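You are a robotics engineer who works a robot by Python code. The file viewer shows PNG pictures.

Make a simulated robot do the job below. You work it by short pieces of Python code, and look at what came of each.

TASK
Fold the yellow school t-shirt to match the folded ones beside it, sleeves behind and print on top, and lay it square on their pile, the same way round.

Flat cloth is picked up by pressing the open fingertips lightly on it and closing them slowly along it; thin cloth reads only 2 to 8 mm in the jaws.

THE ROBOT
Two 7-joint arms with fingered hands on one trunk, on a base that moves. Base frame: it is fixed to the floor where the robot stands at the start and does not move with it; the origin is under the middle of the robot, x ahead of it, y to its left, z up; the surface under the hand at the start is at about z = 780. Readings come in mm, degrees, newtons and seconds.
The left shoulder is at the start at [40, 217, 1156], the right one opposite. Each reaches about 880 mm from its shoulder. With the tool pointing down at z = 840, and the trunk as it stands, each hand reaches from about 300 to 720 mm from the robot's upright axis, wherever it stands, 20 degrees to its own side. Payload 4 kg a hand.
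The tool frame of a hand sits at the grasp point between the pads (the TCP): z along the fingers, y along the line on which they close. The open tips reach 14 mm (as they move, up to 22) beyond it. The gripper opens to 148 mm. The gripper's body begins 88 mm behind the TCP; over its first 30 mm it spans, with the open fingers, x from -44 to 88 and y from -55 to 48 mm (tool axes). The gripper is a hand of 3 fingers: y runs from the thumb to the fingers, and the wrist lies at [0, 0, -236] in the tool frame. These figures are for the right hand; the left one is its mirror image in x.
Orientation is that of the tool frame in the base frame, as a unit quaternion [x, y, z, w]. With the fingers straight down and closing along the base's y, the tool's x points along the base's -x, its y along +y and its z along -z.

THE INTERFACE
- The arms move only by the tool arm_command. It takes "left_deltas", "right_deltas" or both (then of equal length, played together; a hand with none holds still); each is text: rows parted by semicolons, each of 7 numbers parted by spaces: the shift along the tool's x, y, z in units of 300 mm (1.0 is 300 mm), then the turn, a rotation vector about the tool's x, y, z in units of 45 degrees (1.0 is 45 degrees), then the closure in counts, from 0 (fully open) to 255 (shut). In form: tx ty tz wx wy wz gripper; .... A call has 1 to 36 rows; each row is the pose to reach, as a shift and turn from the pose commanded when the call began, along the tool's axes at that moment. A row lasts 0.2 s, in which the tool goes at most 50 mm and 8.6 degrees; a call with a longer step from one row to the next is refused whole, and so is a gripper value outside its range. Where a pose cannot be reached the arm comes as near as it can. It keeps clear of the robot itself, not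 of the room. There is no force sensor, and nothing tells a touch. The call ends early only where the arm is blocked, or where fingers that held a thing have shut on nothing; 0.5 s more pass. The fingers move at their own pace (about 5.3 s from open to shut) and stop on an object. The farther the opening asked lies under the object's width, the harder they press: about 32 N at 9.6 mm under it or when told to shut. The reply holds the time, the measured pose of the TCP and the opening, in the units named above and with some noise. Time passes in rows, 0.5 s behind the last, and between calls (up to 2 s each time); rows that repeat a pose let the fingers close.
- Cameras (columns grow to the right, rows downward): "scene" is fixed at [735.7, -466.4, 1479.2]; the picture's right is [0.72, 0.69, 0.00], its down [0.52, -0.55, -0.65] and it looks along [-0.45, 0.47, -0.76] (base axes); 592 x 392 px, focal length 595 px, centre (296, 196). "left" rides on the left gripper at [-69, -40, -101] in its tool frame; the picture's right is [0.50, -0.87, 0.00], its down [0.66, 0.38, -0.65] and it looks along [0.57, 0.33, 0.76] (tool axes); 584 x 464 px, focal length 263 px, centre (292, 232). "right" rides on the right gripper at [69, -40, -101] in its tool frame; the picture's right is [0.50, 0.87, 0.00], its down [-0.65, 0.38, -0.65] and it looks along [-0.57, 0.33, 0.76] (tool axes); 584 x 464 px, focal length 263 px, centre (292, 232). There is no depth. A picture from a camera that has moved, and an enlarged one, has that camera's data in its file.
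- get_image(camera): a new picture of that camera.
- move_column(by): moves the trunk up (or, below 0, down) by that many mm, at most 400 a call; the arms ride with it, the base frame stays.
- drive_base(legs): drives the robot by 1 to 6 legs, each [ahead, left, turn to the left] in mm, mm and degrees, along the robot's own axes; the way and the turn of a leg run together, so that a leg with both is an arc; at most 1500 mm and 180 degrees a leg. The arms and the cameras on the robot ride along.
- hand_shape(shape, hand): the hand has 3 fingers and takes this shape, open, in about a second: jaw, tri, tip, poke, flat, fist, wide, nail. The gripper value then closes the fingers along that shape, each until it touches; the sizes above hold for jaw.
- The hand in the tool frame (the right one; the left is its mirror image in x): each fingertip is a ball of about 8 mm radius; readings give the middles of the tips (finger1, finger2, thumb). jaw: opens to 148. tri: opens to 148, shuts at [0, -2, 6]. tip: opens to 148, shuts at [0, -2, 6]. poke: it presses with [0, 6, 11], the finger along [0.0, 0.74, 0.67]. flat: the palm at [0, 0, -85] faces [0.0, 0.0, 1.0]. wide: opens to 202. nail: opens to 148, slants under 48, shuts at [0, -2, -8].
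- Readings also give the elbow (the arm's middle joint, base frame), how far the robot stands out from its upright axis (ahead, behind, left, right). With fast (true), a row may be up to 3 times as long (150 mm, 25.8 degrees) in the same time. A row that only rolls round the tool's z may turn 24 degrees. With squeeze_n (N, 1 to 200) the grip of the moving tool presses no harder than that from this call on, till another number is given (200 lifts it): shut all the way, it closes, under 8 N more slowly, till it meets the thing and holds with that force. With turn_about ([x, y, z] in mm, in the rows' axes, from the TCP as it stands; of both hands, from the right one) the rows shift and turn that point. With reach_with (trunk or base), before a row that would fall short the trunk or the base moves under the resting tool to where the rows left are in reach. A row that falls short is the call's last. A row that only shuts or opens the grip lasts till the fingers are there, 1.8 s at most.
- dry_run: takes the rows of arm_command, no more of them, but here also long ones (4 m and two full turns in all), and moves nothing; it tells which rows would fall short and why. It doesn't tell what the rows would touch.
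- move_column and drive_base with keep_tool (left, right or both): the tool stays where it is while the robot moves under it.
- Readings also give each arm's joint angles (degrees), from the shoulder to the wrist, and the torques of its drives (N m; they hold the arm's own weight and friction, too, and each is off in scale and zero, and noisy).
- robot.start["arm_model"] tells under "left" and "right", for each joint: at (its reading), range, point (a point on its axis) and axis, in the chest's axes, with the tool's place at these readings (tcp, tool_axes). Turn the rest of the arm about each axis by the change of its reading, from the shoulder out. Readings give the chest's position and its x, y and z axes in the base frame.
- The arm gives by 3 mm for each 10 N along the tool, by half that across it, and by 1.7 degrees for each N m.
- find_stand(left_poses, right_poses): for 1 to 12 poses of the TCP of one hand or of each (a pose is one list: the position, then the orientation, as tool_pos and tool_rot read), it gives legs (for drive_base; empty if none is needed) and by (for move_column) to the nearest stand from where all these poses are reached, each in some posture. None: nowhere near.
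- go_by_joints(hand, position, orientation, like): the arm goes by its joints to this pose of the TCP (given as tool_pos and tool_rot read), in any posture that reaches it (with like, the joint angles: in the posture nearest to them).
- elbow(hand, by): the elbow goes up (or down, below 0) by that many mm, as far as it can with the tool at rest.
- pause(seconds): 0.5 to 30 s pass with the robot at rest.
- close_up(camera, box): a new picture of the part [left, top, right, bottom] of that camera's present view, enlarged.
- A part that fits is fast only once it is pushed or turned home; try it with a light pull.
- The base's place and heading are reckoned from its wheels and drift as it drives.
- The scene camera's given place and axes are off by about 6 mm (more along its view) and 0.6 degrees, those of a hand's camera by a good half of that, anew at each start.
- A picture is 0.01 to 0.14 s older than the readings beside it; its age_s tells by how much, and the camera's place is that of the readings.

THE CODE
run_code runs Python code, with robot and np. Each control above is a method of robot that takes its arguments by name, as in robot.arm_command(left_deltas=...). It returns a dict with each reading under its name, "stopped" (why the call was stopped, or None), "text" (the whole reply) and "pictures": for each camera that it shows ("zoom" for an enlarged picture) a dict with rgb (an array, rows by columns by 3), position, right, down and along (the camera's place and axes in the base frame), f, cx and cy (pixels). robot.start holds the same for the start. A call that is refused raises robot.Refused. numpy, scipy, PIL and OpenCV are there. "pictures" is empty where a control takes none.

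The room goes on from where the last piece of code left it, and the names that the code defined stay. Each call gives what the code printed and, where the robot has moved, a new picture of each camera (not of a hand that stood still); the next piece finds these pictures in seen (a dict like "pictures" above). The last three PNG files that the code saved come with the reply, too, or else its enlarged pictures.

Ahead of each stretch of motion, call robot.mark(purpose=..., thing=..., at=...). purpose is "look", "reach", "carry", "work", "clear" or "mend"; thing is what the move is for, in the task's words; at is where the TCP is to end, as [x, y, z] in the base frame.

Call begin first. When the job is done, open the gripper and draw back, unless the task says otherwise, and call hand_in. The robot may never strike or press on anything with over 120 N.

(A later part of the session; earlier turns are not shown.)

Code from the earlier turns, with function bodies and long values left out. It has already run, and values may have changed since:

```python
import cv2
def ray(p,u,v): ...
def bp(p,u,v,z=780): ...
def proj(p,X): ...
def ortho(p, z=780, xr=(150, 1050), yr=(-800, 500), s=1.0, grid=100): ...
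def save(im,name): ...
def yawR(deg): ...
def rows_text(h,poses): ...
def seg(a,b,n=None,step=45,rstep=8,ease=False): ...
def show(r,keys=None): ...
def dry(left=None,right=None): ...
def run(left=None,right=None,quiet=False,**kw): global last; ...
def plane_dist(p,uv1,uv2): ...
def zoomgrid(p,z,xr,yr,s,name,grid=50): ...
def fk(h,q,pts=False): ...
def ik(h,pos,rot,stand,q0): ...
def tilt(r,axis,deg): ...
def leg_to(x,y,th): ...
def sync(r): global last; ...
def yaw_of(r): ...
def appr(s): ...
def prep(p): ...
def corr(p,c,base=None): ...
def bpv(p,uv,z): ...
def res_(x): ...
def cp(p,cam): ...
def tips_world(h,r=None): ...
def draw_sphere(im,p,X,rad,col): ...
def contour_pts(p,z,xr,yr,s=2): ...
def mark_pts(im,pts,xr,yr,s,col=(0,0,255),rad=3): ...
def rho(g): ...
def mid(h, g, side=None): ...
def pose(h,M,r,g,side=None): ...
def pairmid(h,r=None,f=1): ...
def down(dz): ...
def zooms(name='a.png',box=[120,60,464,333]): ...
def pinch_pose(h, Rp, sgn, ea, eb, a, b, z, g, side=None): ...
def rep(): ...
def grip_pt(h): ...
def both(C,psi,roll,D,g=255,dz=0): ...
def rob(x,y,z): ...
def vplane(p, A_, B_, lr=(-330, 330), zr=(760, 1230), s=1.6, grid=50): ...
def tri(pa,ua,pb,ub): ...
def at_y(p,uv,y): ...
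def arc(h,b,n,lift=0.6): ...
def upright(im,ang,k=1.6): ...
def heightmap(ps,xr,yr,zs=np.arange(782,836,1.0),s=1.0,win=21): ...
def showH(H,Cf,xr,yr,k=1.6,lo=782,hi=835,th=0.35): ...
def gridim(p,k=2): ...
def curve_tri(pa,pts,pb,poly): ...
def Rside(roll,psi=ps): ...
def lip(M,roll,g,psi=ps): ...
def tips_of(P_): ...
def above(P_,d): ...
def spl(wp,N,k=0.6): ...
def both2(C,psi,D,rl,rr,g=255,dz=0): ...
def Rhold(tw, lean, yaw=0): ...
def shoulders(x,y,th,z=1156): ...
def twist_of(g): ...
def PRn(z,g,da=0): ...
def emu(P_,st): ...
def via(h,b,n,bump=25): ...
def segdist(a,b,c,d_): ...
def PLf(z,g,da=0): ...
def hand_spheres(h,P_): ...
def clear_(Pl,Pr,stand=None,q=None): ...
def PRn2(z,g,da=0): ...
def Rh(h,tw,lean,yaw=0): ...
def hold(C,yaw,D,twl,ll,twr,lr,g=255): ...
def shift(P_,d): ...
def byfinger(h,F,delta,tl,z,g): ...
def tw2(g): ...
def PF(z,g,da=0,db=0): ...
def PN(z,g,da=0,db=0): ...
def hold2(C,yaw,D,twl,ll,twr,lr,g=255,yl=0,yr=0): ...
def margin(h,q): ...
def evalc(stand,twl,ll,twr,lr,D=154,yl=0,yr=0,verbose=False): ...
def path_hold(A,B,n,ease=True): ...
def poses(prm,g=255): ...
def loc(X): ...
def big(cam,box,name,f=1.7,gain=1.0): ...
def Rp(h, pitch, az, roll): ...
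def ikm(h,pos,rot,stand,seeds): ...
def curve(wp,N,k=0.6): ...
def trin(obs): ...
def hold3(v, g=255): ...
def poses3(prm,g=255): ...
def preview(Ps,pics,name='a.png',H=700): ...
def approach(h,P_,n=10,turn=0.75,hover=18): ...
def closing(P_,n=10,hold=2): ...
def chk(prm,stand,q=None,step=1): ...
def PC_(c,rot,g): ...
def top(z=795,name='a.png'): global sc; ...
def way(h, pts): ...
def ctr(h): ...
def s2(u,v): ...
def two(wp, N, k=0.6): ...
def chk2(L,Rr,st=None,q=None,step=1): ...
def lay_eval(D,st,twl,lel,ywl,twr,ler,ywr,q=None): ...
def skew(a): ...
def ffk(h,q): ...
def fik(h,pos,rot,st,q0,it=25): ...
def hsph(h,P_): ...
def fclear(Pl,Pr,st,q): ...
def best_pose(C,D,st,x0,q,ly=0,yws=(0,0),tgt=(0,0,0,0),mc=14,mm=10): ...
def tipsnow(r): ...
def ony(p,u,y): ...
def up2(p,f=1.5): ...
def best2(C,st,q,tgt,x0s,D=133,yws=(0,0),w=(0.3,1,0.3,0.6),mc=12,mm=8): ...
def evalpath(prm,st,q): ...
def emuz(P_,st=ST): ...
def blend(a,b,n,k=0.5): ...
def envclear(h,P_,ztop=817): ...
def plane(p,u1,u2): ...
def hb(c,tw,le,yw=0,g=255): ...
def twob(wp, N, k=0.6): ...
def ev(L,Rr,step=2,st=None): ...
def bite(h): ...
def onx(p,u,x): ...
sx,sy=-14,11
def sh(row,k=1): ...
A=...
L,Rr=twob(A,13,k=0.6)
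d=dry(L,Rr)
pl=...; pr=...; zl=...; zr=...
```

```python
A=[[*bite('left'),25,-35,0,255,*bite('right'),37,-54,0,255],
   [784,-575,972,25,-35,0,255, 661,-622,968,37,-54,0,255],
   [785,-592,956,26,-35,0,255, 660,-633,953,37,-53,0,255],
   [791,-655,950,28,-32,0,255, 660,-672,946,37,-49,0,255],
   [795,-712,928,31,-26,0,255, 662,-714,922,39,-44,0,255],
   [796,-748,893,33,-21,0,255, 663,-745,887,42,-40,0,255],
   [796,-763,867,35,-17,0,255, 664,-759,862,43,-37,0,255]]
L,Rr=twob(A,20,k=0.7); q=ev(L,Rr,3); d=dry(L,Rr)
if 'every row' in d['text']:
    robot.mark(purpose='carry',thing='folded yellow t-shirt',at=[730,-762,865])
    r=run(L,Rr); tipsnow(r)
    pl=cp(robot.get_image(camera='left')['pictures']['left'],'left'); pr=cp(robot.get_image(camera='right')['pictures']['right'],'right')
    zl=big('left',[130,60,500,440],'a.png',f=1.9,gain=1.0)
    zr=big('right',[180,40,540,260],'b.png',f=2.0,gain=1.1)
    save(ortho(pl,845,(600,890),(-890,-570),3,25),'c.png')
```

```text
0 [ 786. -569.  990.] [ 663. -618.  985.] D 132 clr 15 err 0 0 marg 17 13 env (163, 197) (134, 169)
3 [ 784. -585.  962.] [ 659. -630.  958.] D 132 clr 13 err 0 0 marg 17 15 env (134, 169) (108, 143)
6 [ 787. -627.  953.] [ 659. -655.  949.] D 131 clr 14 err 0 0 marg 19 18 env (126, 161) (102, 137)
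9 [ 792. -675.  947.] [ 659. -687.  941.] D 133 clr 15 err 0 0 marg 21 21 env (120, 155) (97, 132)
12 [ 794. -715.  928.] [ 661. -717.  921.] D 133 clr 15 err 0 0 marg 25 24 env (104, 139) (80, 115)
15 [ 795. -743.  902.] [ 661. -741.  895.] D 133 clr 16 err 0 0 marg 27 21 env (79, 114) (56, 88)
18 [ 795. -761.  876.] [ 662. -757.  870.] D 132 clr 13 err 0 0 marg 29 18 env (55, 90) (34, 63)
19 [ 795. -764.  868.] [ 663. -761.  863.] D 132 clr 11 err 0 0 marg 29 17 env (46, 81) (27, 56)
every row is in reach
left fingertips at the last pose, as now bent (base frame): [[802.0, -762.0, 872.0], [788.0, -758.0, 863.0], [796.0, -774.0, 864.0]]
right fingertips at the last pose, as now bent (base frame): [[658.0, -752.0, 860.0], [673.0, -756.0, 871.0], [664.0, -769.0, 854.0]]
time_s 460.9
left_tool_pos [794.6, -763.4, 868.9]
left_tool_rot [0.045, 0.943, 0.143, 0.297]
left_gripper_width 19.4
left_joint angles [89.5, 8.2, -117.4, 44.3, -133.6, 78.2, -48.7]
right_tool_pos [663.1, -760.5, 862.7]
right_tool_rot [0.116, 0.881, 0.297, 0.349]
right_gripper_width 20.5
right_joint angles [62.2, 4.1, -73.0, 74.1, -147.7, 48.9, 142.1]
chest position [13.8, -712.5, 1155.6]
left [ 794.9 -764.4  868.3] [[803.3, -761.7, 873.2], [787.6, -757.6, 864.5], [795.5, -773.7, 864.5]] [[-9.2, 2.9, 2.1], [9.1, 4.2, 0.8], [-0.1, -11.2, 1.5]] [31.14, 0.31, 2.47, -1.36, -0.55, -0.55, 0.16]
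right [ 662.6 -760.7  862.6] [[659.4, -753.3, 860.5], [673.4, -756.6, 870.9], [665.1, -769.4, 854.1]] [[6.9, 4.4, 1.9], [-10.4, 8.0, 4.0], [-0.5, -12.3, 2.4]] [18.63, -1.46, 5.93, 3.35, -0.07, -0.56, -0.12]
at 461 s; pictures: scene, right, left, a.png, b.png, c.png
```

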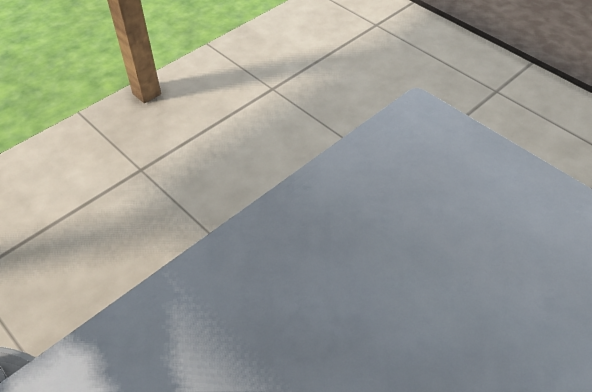

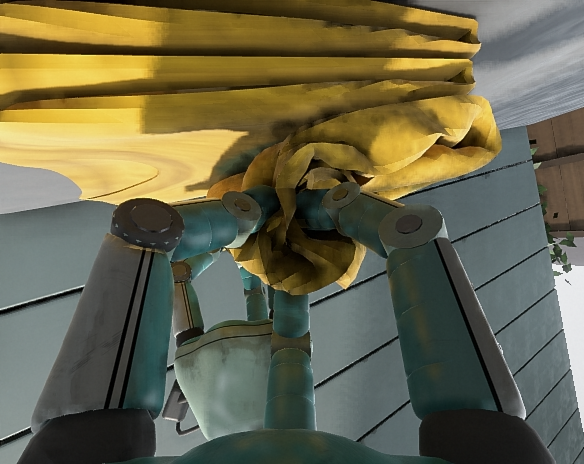

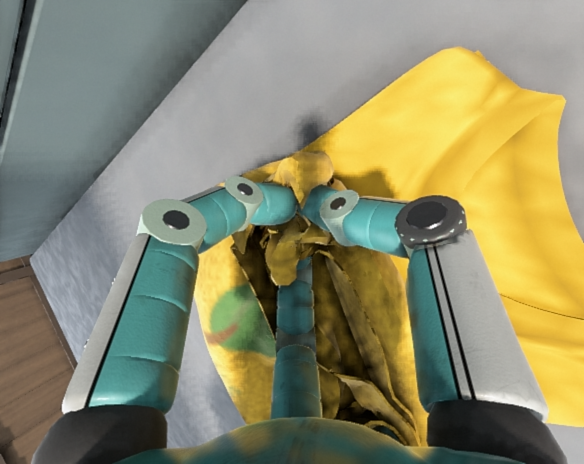

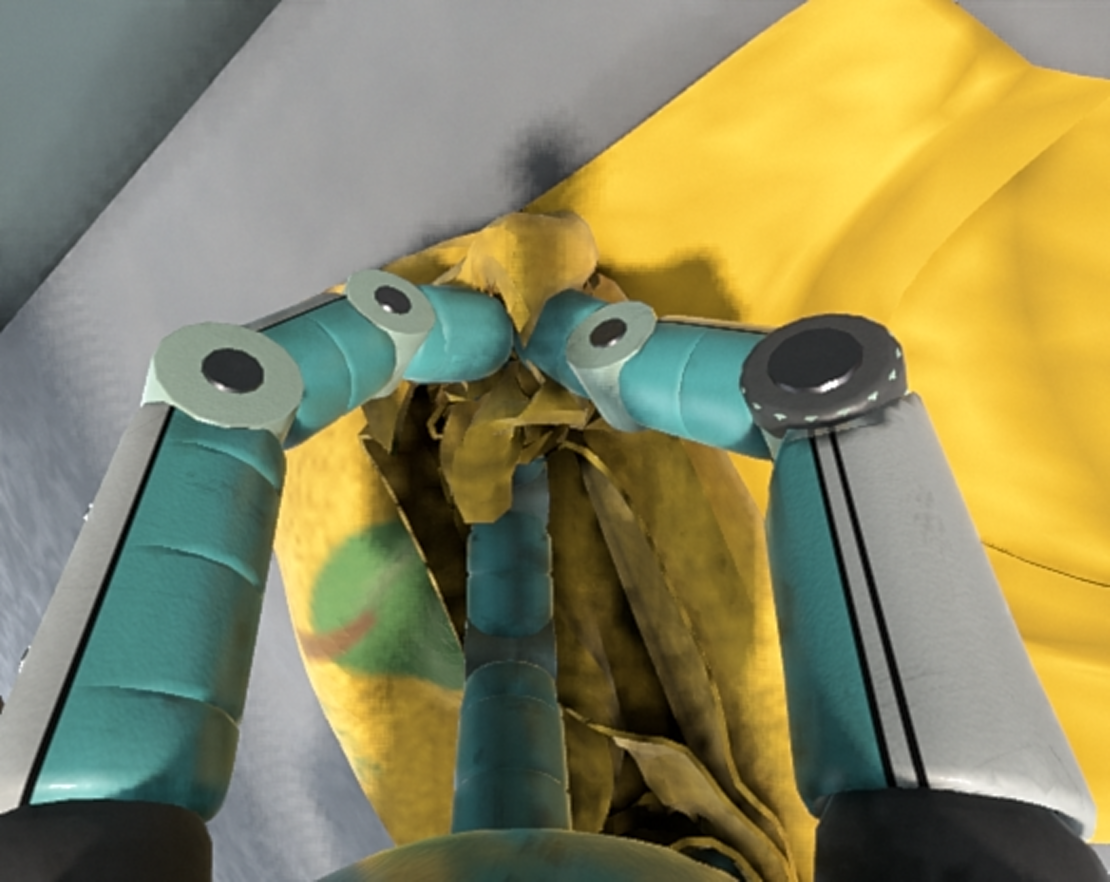

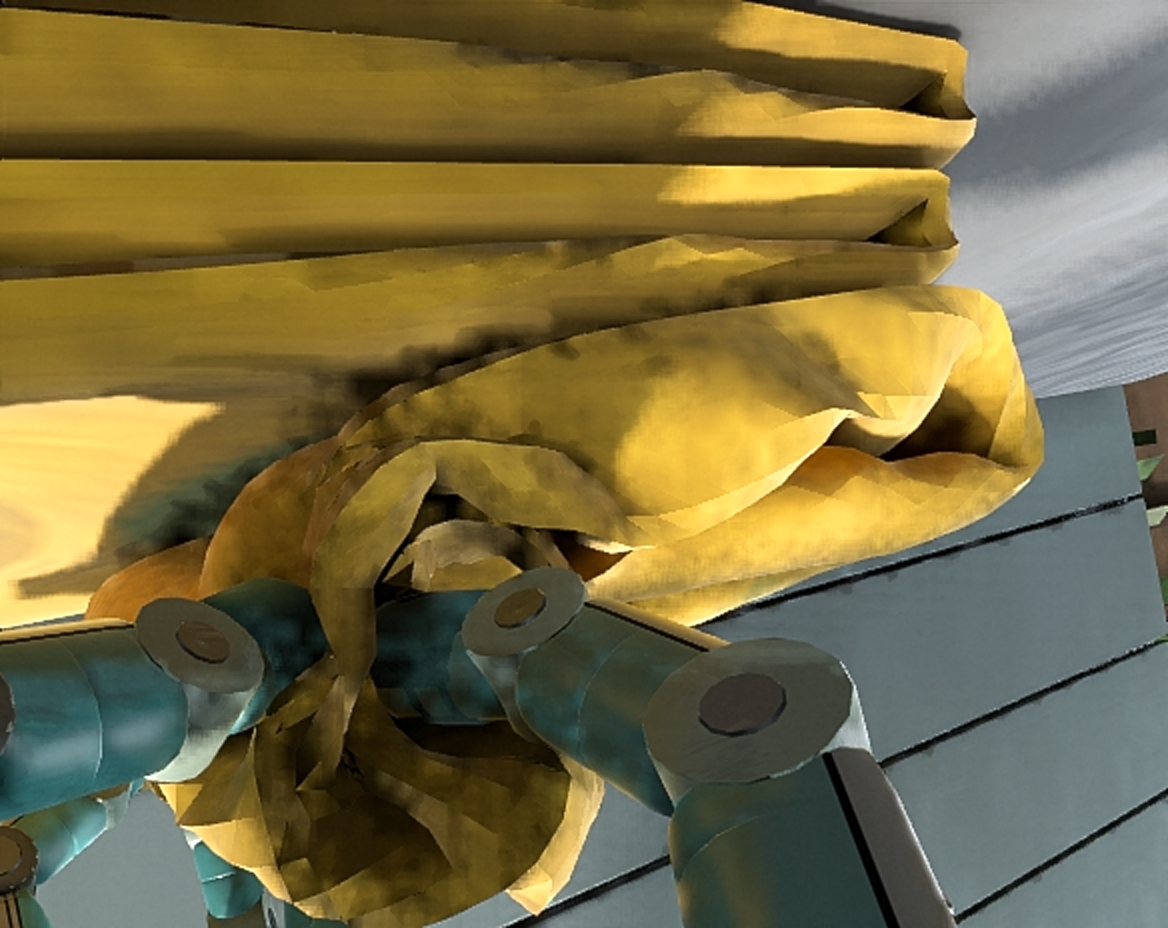

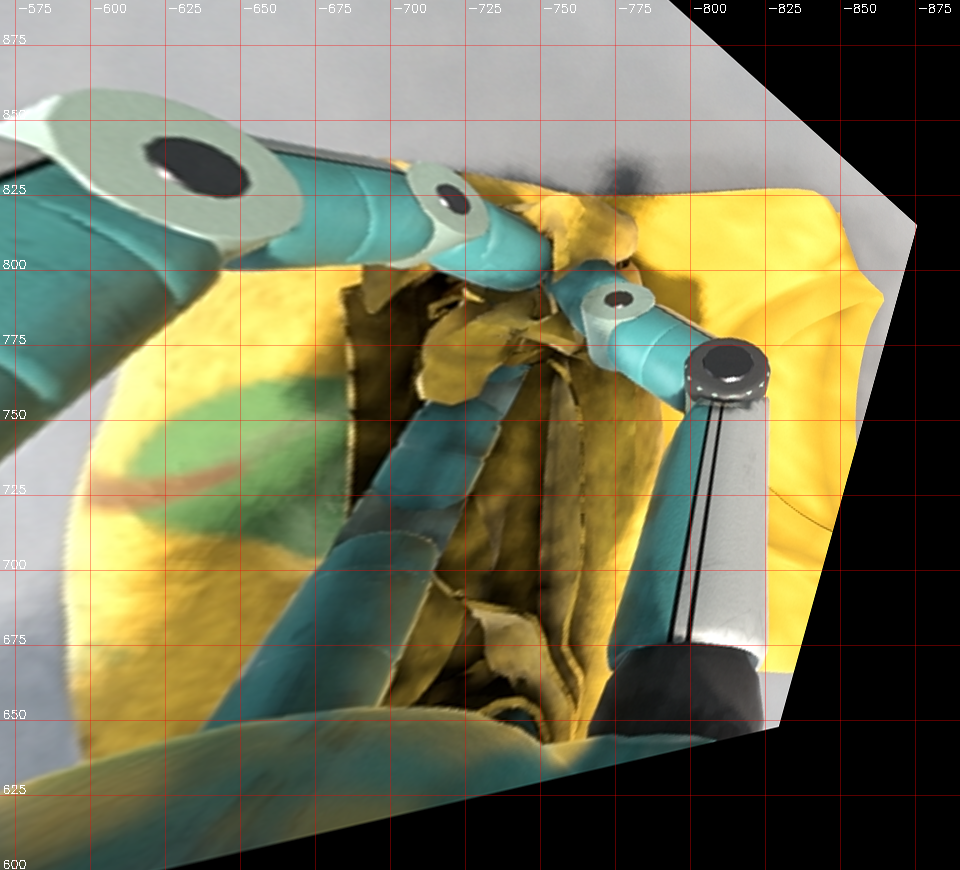

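```python
A=[[*bite('left'),35,-17,0,255,*bite('right'),43,-37,0,255],
   [798,-772,858,35,-16,0,255, 664,-768,856,43,-36,0,255],
   [800,-777,851,35,-14,0,255, 664,-773,851,43,-35,0,255]]
L,Rr=twob(A,3,k=0.7)
n=11
for u in np.arange(1,n+1)/n:
    g=255-105*u
    L.append(hb([800+14*u,-777-4*u,851+8*u],35,-14+8*u,0,g)); Rr.append(hb([664-14*u,-773-4*u,851+10*u],43,-35+2*u,0,g))
B=[[814,-781,859,35,-6,0,150, 650,-777,861,43,-33,0,150],
   [808,-788,890,33,-4,0,145, 634,-790,888,40,-30,0,145],
   [800,-795,930,28,0,0,140, 615,-800,925,33,-24,0,140],
   [795,-795,965,24,3,0,140, 600,-800,960,25,-18,0,140]]
L2,R2=twob(B,9,k=0.6)
q=ev(L+L2,Rr+R2,2); d=dry(L+L2,Rr+R2)
```

```text
0 [ 796. -769.  864.] [ 663. -766.  860.] D 133 clr 11 err 0 0 marg 29 17 env (42, 77) (25, 54)
2 [ 799. -778.  852.] [ 663. -775.  852.] D 136 clr 11 err 0 0 marg 28 17 env (30, 65) (18, 47)
4 [ 801. -779.  854.] [ 660. -775.  853.] D 141 clr 13 err 0 0 marg 28 16 env (29, 64) (20, 49)
6 [ 804. -780.  855.] [ 658. -776.  855.] D 146 clr 16 err 0 0 marg 29 16 env (28, 63) (20, 52)
8 [ 806. -780.  857.] [ 655. -777.  857.] D 151 clr 19 err 0 0 marg 29 15 env (27, 62) (20, 54)
10 [ 809. -781.  858.] [ 652. -778.  859.] D 156 clr 22 err 0 0 marg 30 14 env (27, 62) (20, 55)
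12 [ 812. -782.  860.] [ 650. -778.  861.] D 162 clr 25 err 0 0 marg 31 13 env (26, 61) (20, 55)
14 [ 811. -784.  869.] [ 644. -783.  869.] D 167 clr 29 err 0 0 marg 31 14 env (34, 69) (27, 62)
16 [ 807. -789.  892.] [ 632. -792.  889.] D 174 clr 37 err 0 0 marg 32 17 env (57, 92) (50, 84)
18 [ 801. -795.  921.] [ 619. -800.  916.] D 182 clr 47 err 0 0 marg 32 23 env (87, 122) (82, 114)
20 [ 797. -796.  948.] [ 607. -802.  942.] D 190 clr 55 err 0 0 marg 33 30 env (115, 150) (115, 145)
22 [ 794. -796.  967.] [ 599. -802.  961.] D 195 clr 60 err 0 0 marg 32 31 env (135, 170) (139, 168)
every row is in reach
left fingertips at the last pose, as now bent (base frame): [[803.0, -792.0, 969.0], [786.0, -791.0, 963.0], [794.0, -806.0, 966.0]]
right fingertips at the last pose, as now bent (base frame): [[594.0, -795.0, 959.0], [611.0, -794.0, 965.0], [600.0, -812.0, 956.0]]
at 461 s; pictures: scene
```

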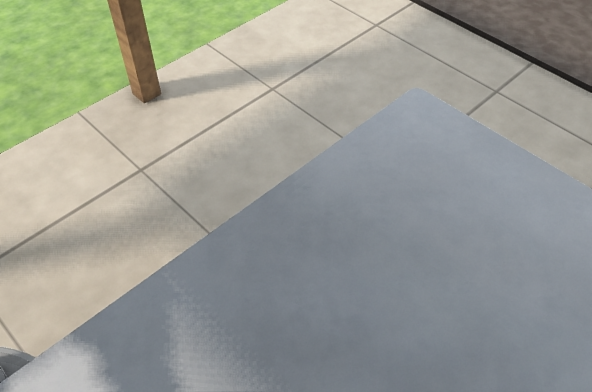

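```python
robot.mark(purpose='clear',thing='folded yellow t-shirt',at=[732,-779,861])
r=run(L,Rr); tipsnow(r)
pl=cp(robot.get_image(camera='left')['pictures']['left'],'left'); pr=cp(robot.get_image(camera='right')['pictures']['right'],'right')
zl=big('left',[100,60,500,440],'a.png',f=1.9,gain=1.0)
zr=big('right',[150,40,540,320],'b.png',f=2.0,gain=1.1)
```

```text
time_s 464.1
left_tool_pos [813.5, -782.3, 863.4]
left_tool_rot [0.016, 0.952, 0.053, 0.3]
left_gripper_width 62.7
left_joint angles [86.7, 8.9, -110.1, 38.3, -129.5, 68.9, -48.3]
right_tool_pos [649.0, -778.7, 862.1]
right_tool_rot [0.104, 0.891, 0.266, 0.352]
right_gripper_width 59.7
right_joint angles [62.9, 7.0, -74.4, 79.3, -151.4, 53.4, 142.8]
chest position [13.5, -712.9, 1155.6]
left [ 812.9 -782.2  860.5] [[843.7, -764.6, 879.8], [787.6, -759.0, 841.4], [816.7, -819.3, 854.4]] [[-33.0, 19.4, 5.6], [35.2, 20.8, 5.2], [0.2, -37.8, 5.8]] [26.15, 0.32, 1.69, -0.37, 0.21, 0.72, 0.12]
right [ 648.6 -778.6  861.7] [[628.7, -748.1, 848.9], [677.1, -772.8, 887.4], [653.2, -809.2, 837.0]] [[33.8, 18.4, 6.5], [-32.8, 18.8, 6.1], [-0.1, -39.3, 6.0]] [18.94, -0.36, 6.23, 3.4, -0.3, -0.47, 0.02]
at 464 s; pictures: scene, right, left, a.png, b.png
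```

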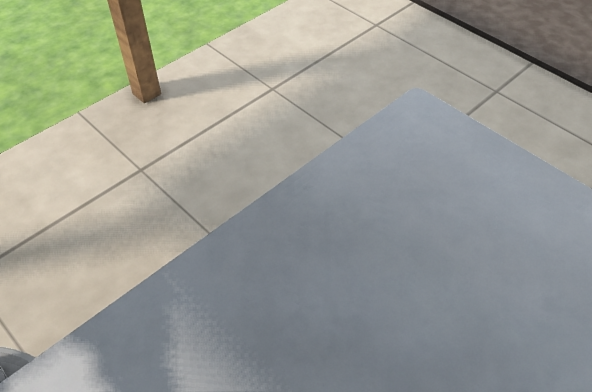

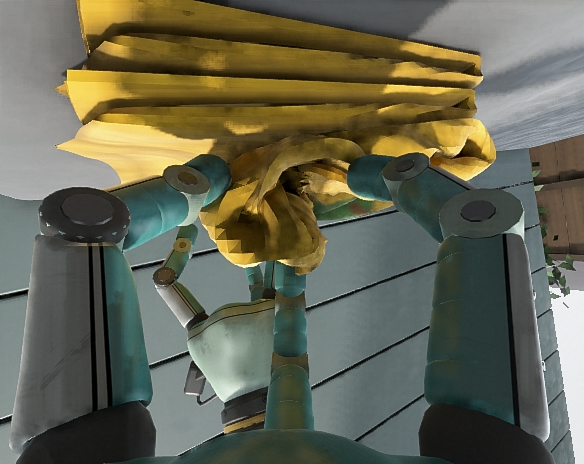

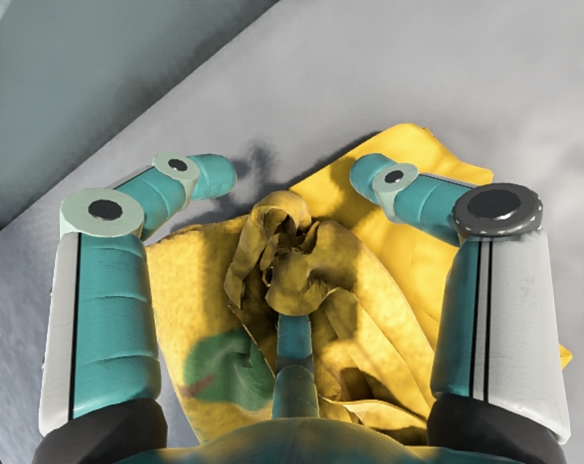

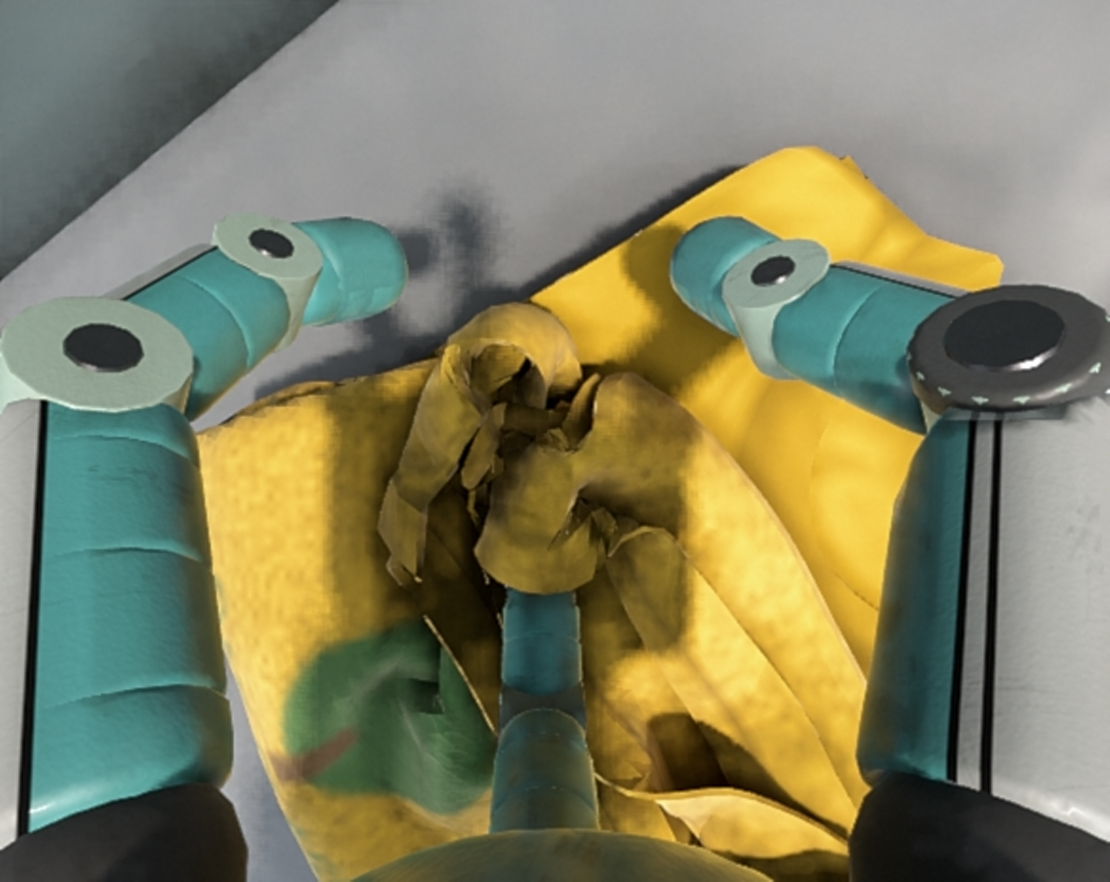

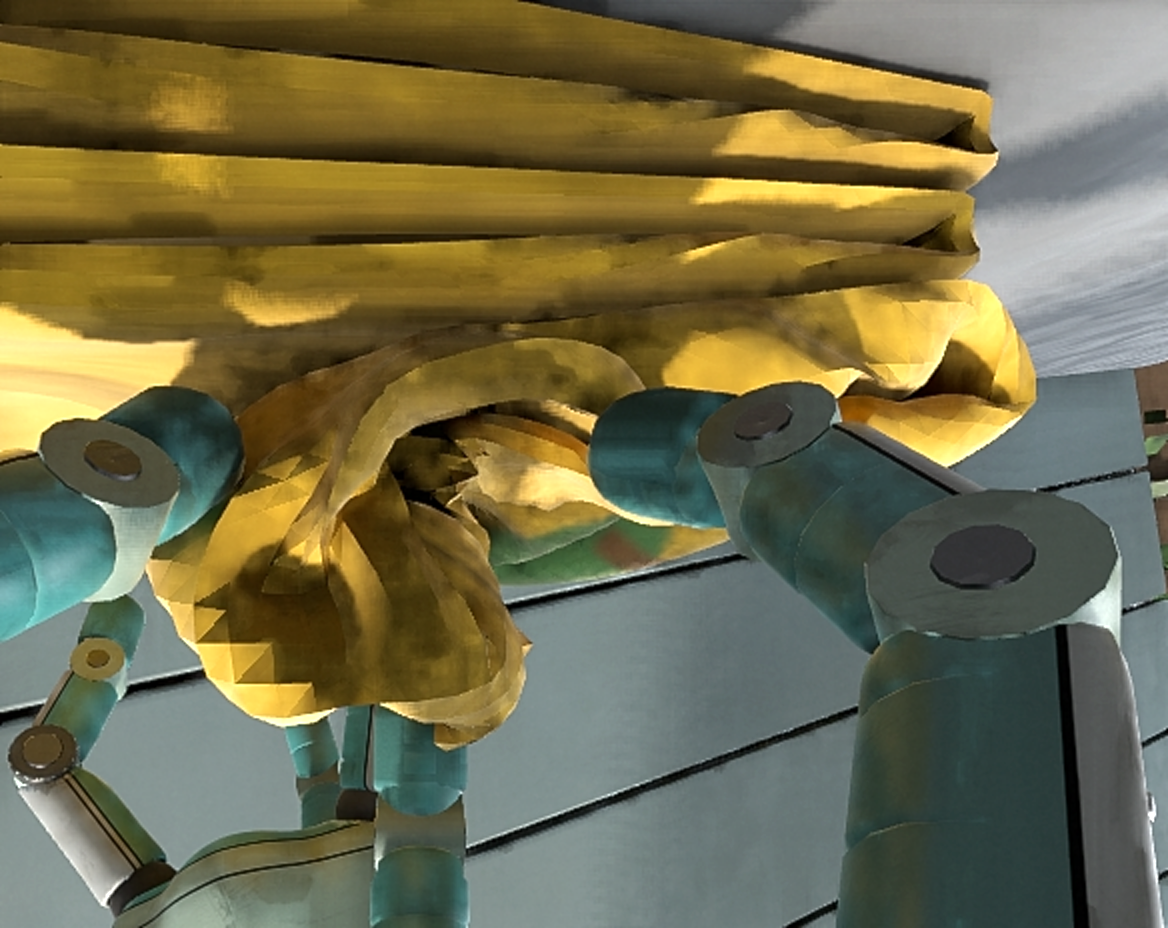

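```python
B=[[814,-781,859,35,-6,0,150, 650,-777,861,43,-33,0,150],
   [811,-803,866,35,-3,0,148, 647,-798,861,43,-32,0,148],
   [806,-824,886,34,0,0,145, 638,-820,875,41,-30,0,145],
   [799,-826,925,30,2,0,140, 617,-824,915,34,-24,0,140],
   [793,-810,965,25,4,0,140, 598,-812,960,25,-16,0,140]]
L2,R2=twob(B,11,k=0.6)
q=ev(L2,R2,2); d=dry(L2,R2)
if 'every row' in d['text']:
    robot.mark(purpose='clear',thing='folded yellow t-shirt',at=[695,-811,965])
    r=run(L2,R2)
    pl=cp(robot.get_image(camera='left')['pictures']['left'],'left'); pr=cp(robot.get_image(camera='right')['pictures']['right'],'right')
    save(up2(pl,2),'a.png'); save(up2(pr,2),'b.png')
    save(np.hstack([ortho(p,845,(600,890),(-890,-570),2.4,25) for p in(pl,pr)]),'c.png')
```

```text
0 [ 812. -791.  863.] [ 648. -787.  862.] D 164 clr 27 err 0 0 marg 30 14 env (27, 62) (20, 55)
2 [ 808. -814.  874.] [ 643. -809.  864.] D 165 clr 30 err 0 0 marg 29 15 env (37, 72) (23, 58)
4 [ 803. -826.  898.] [ 632. -823.  885.] D 172 clr 36 err 0 0 marg 29 20 env (61, 96) (47, 81)
6 [ 798. -827.  927.] [ 616. -826.  916.] D 182 clr 46 err 0 0 marg 29 26 env (91, 126) (85, 116)
8 [ 794. -821.  950.] [ 605. -821.  942.] D 190 clr 53 err 0 0 marg 30 31 env (117, 152) (117, 147)
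10 [ 792. -811.  967.] [ 597. -813.  961.] D 195 clr 58 err 0 0 marg 32 32 env (134, 169) (141, 169)
every row is in reach
left fingertips at the last pose, as now bent (base frame): [[824.0, -791.0, 975.0], [762.0, -790.0, 947.0], [794.0, -848.0, 965.0]]
right fingertips at the last pose, as now bent (base frame): [[570.0, -790.0, 948.0], [630.0, -797.0, 975.0], [600.0, -849.0, 946.0]]
time_s 467.4
left_tool_pos [791.8, -809.9, 967.8]
left_tool_rot [-0.009, 0.976, -0.033, 0.216]
left_gripper_width 66.9
left_joint angles [96.7, 10.3, -103.0, 37.5, -116.4, 80.9, -62.1]
right_tool_pos [597.0, -813.0, 962.1]
right_tool_rot [0.03, 0.967, 0.136, 0.214]
right_gripper_width 64.6
right_joint angles [88.6, 8.5, -84.2, 83.1, -127.7, 81.1, 126.4]
chest position [14.0, -712.6, 1151.5]
at 467 s; pictures: scene, right, left, a.png, b.png, c.png
```

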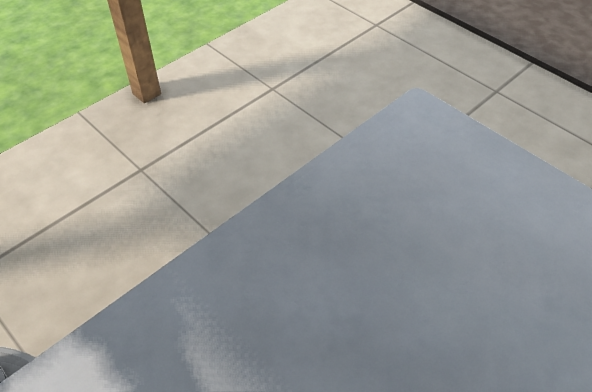

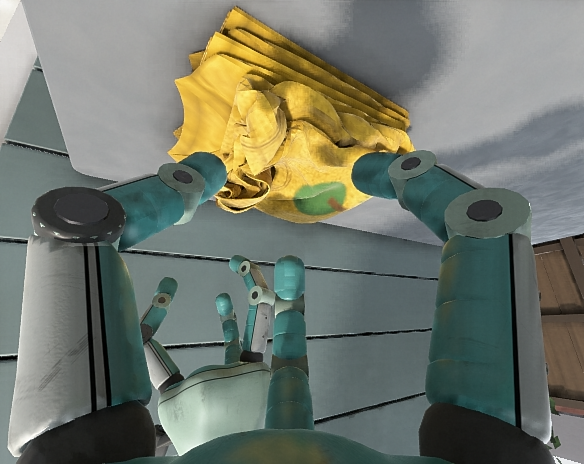

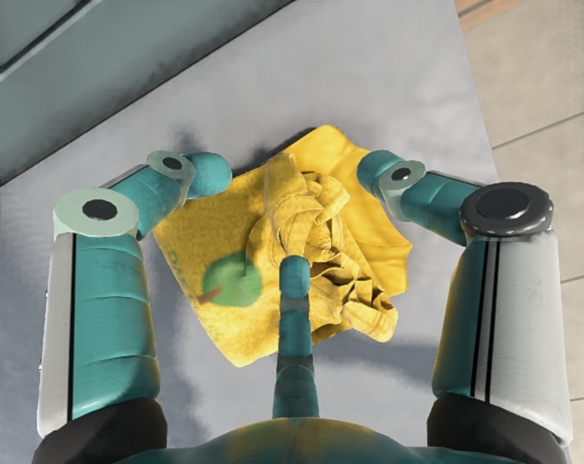

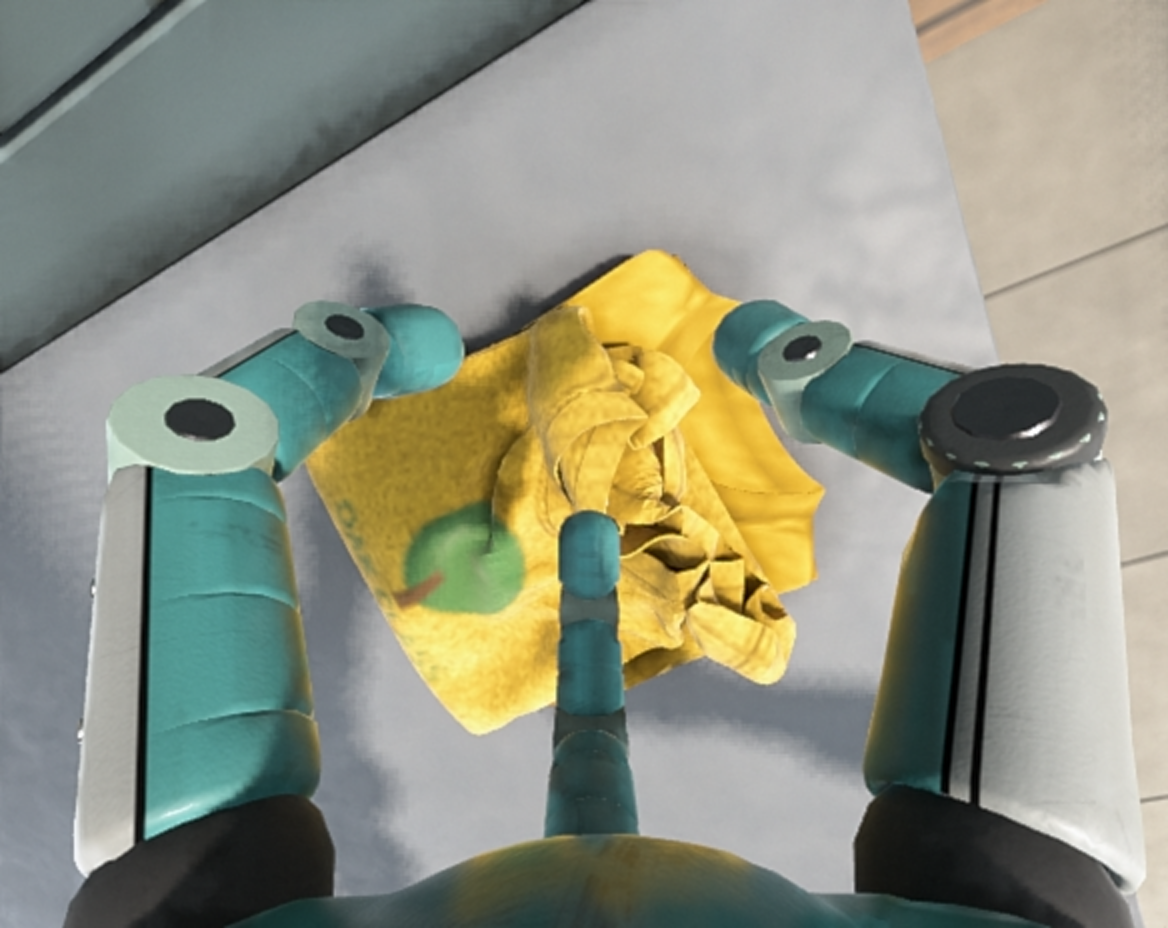

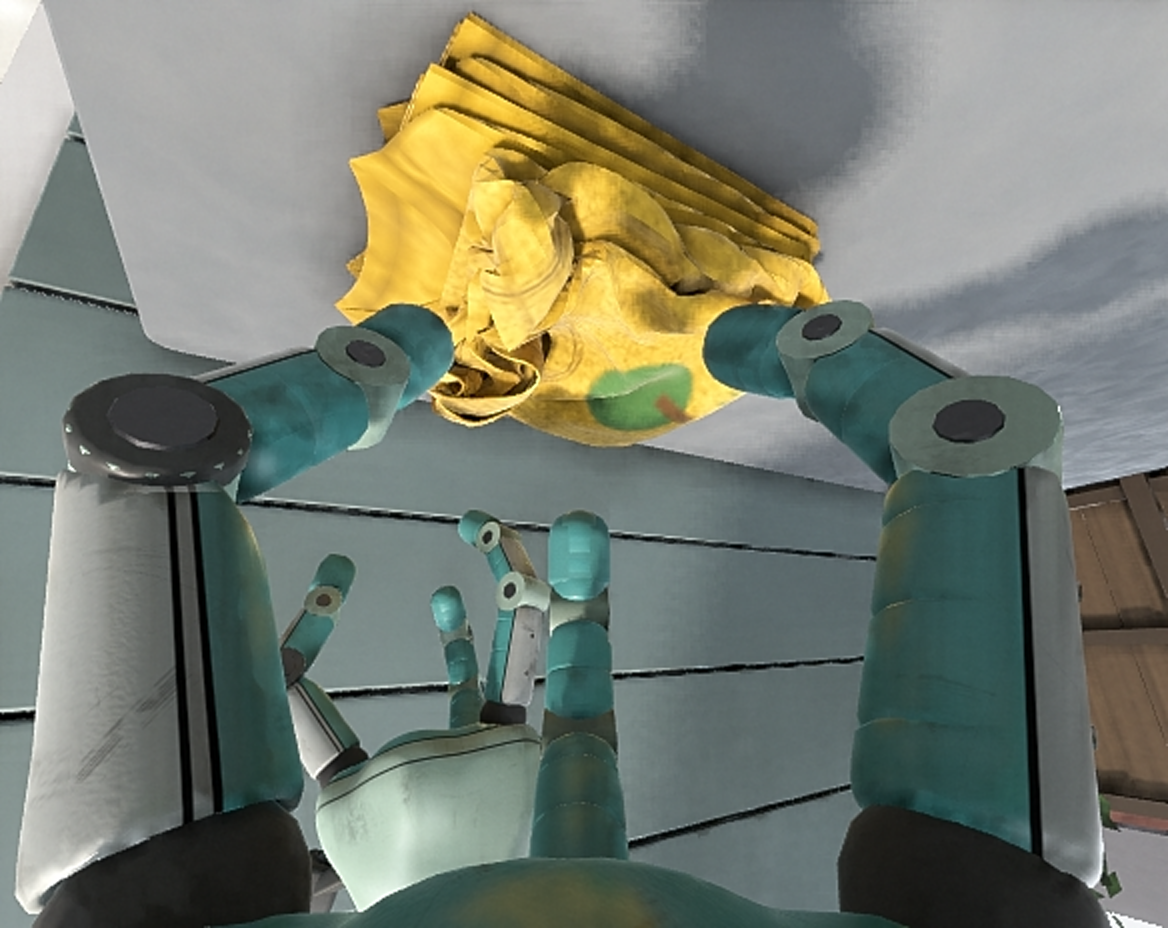

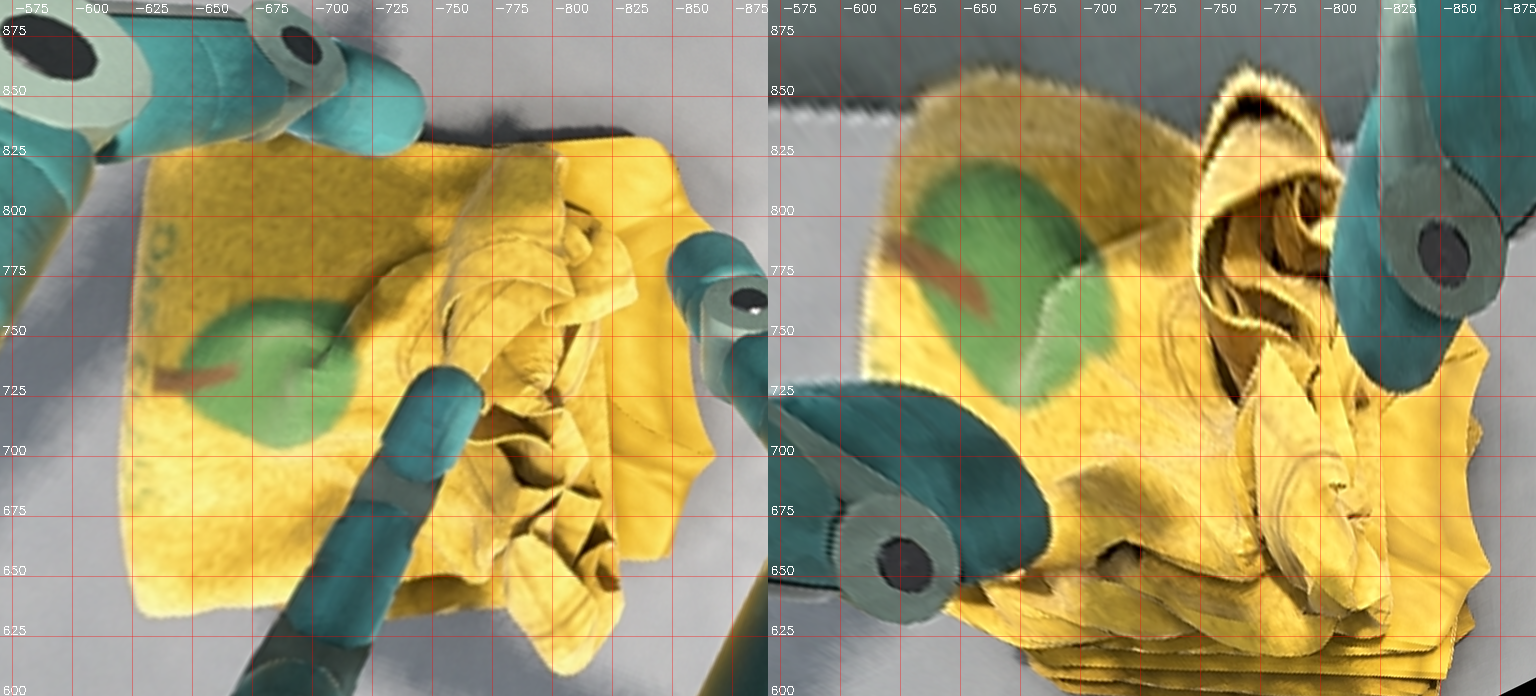

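```python
zl=big('left',[235,130,425,360],'a.png',f=2.0,gain=0.95)
zr=big('right',[195,55,375,225],'b.png',f=2.0,gain=0.95)
print(pl['position'].round(),pr['position'].round())
```

```text
[ 809. -841. 1090.] [ 494. -866. 1012.]
at 467 s; pictures: a.png, b.png
```

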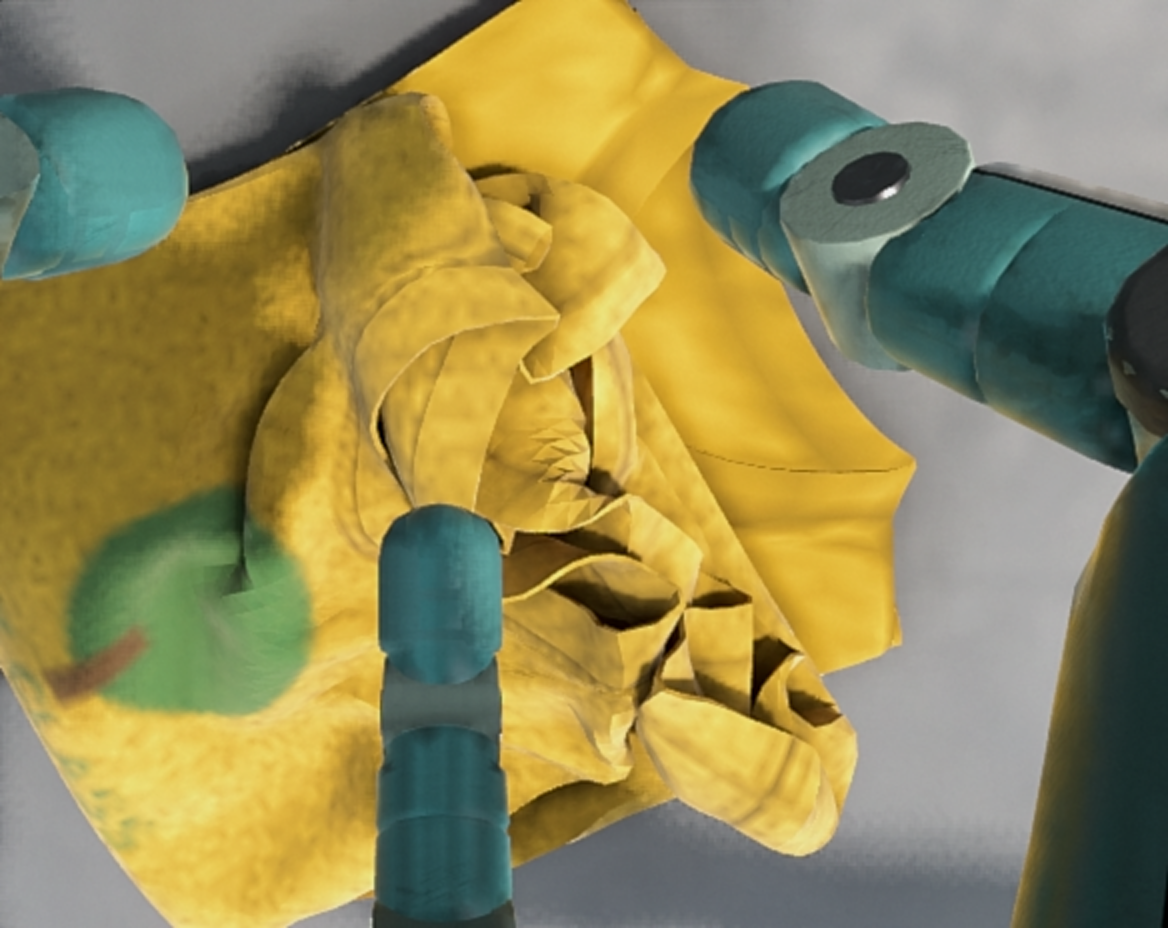

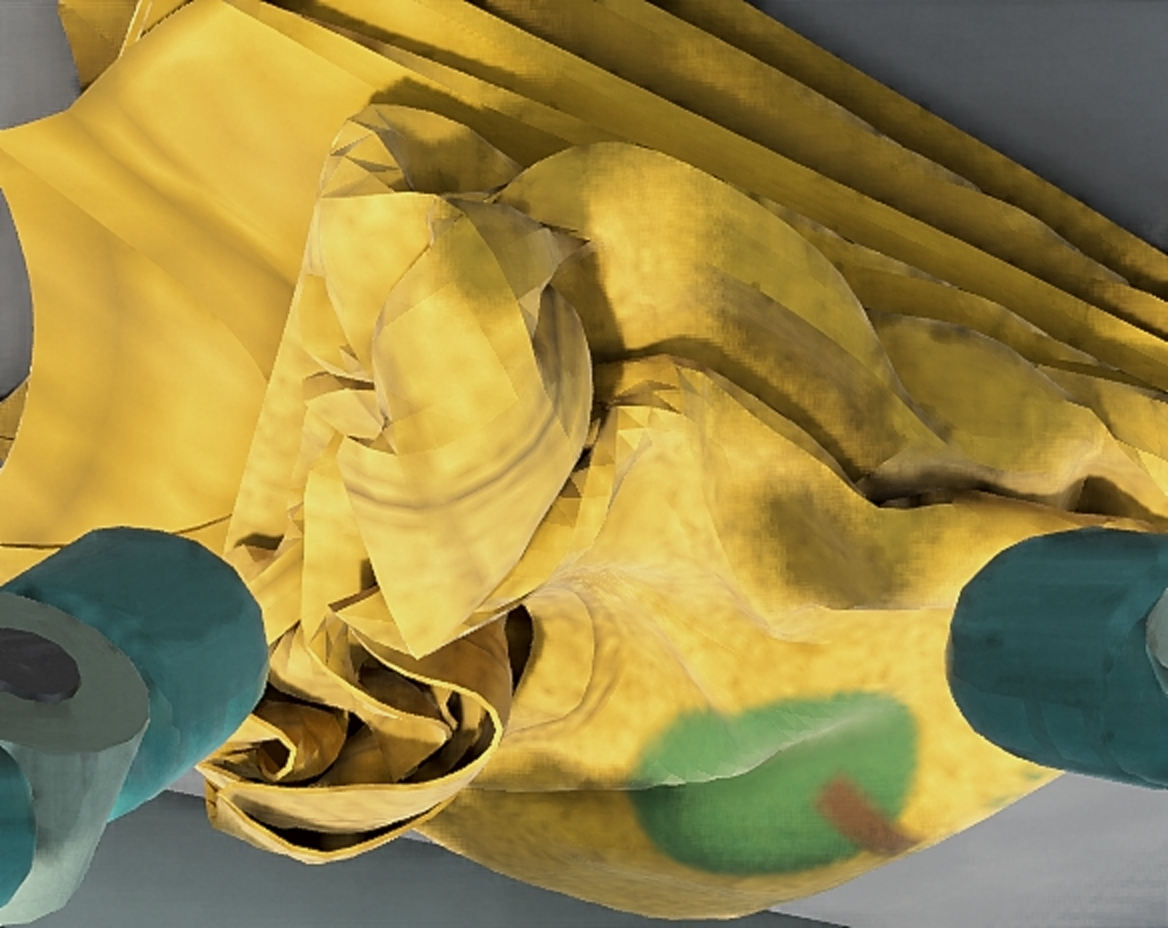

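```python
for nm,a,b in(('stem top',(135,638),(828,790)),('stem bot',(55,690),(905,840)),('circle near',(200,712),(830,698)),('circle far',(225,490),(740,870)),('far tip',(557,318),(207,785)),('far loop',(372,420),(495,730)),('neck',(345,450),(592,650)),('far corner',(425,95),(320,862)),('hem far',(665,270),(210,765)),('rosette tip',(800,855),(415,655)),('rosette',(640,712),(415,655)),('near sh',(625,778),(665,360)),('near sh2',(625,778),(625,410))):
    print(nm,trin([(zl,a),(zr,b)]))
PL=cp(robot.close_up(camera='left',box=[140,130,420,380])['pictures']['zoom'],'left')
PR=cp(robot.close_up(camera='right',box=[195,55,420,235])['pictures']['zoom'],'right')
def hm2(ps,xr,yr,zs,win=17):
    sc_=[]
    for z_ in zs:
        gs=[];ms=[]
        for p in ps:
            im=ortho(p,z_,xr,yr,1.0,0).astype(np.float32)
            m=((im[...,1]-im[...,2]>25)&(im[...,0]>im[...,2]+10)).astype(np.float32)
            g=np.log(im[...,0]+im[...,1]+10); g=cv2.GaussianBlur(g,(0,0),1.5)-cv2.GaussianBlur(g,(0,0),5)
            m=cv2.erode(m,np.ones((5,5))); gs.append(g*m); ms.append(m)
        B=lambda a: cv2.GaussianBlur(a,(0,0),win/3); m=ms[0]*ms[1]; w=B(m)
        sc_.append(B(gs[0]*gs[1])/np.sqrt(B(gs[0]**2*m)*B(gs[1]**2*m)+1e-12)*(w>.5))
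    sc_=np.array(sc_); return zs[sc_.argmax(0)],sc_.max(0)
xr,yr=(610,860),(-890,-600)
H,Cf=hm2([PL,PR],xr,yr,np.arange(812,905,1.0))
save(showH(H+(782-817),Cf,xr,yr,k=3.2,lo=782,hi=860,th=0.45),'a.png')
```

```text
stem top (array([ 741. , -677.5,  860.1]), [0.7, 0.7])
stem bot (array([ 739.8, -656.7,  870. ]), [0.9, 0.9])
circle near (array([ 716.4, -687.3,  855.4]), [7.4, 7.4])
circle far (array([ 761.4, -707.3,  868.8]), [16.1, 16.1])
far tip (array([ 771.6, -813.7,  871.6]), [1.6, 1.6])
far loop (array([ 763.6, -755.6,  848.4]), [2.0, 2.0])
neck (array([ 754.8, -735.9,  826.6]), [3.4, 3.4])
far corner (array([ 821.4, -792.2,  861.6]), [14.6, 14.6])
hem far (array([ 768.6, -825.8,  868.6]), [10.1, 10.1])
rosette tip (array([ 657.1, -811.1,  904. ]), [1.3, 1.3])
rosette (array([ 688.4, -795.6,  884.3]), [3.4, 3.4])
near sh (array([ 648.5, -771.9,  846.4]), [0.5, 0.5])
near sh2 (array([ 653.8, -775.3,  853.8]), [1.7, 1.7])
at 467 s; pictures: a.png
```

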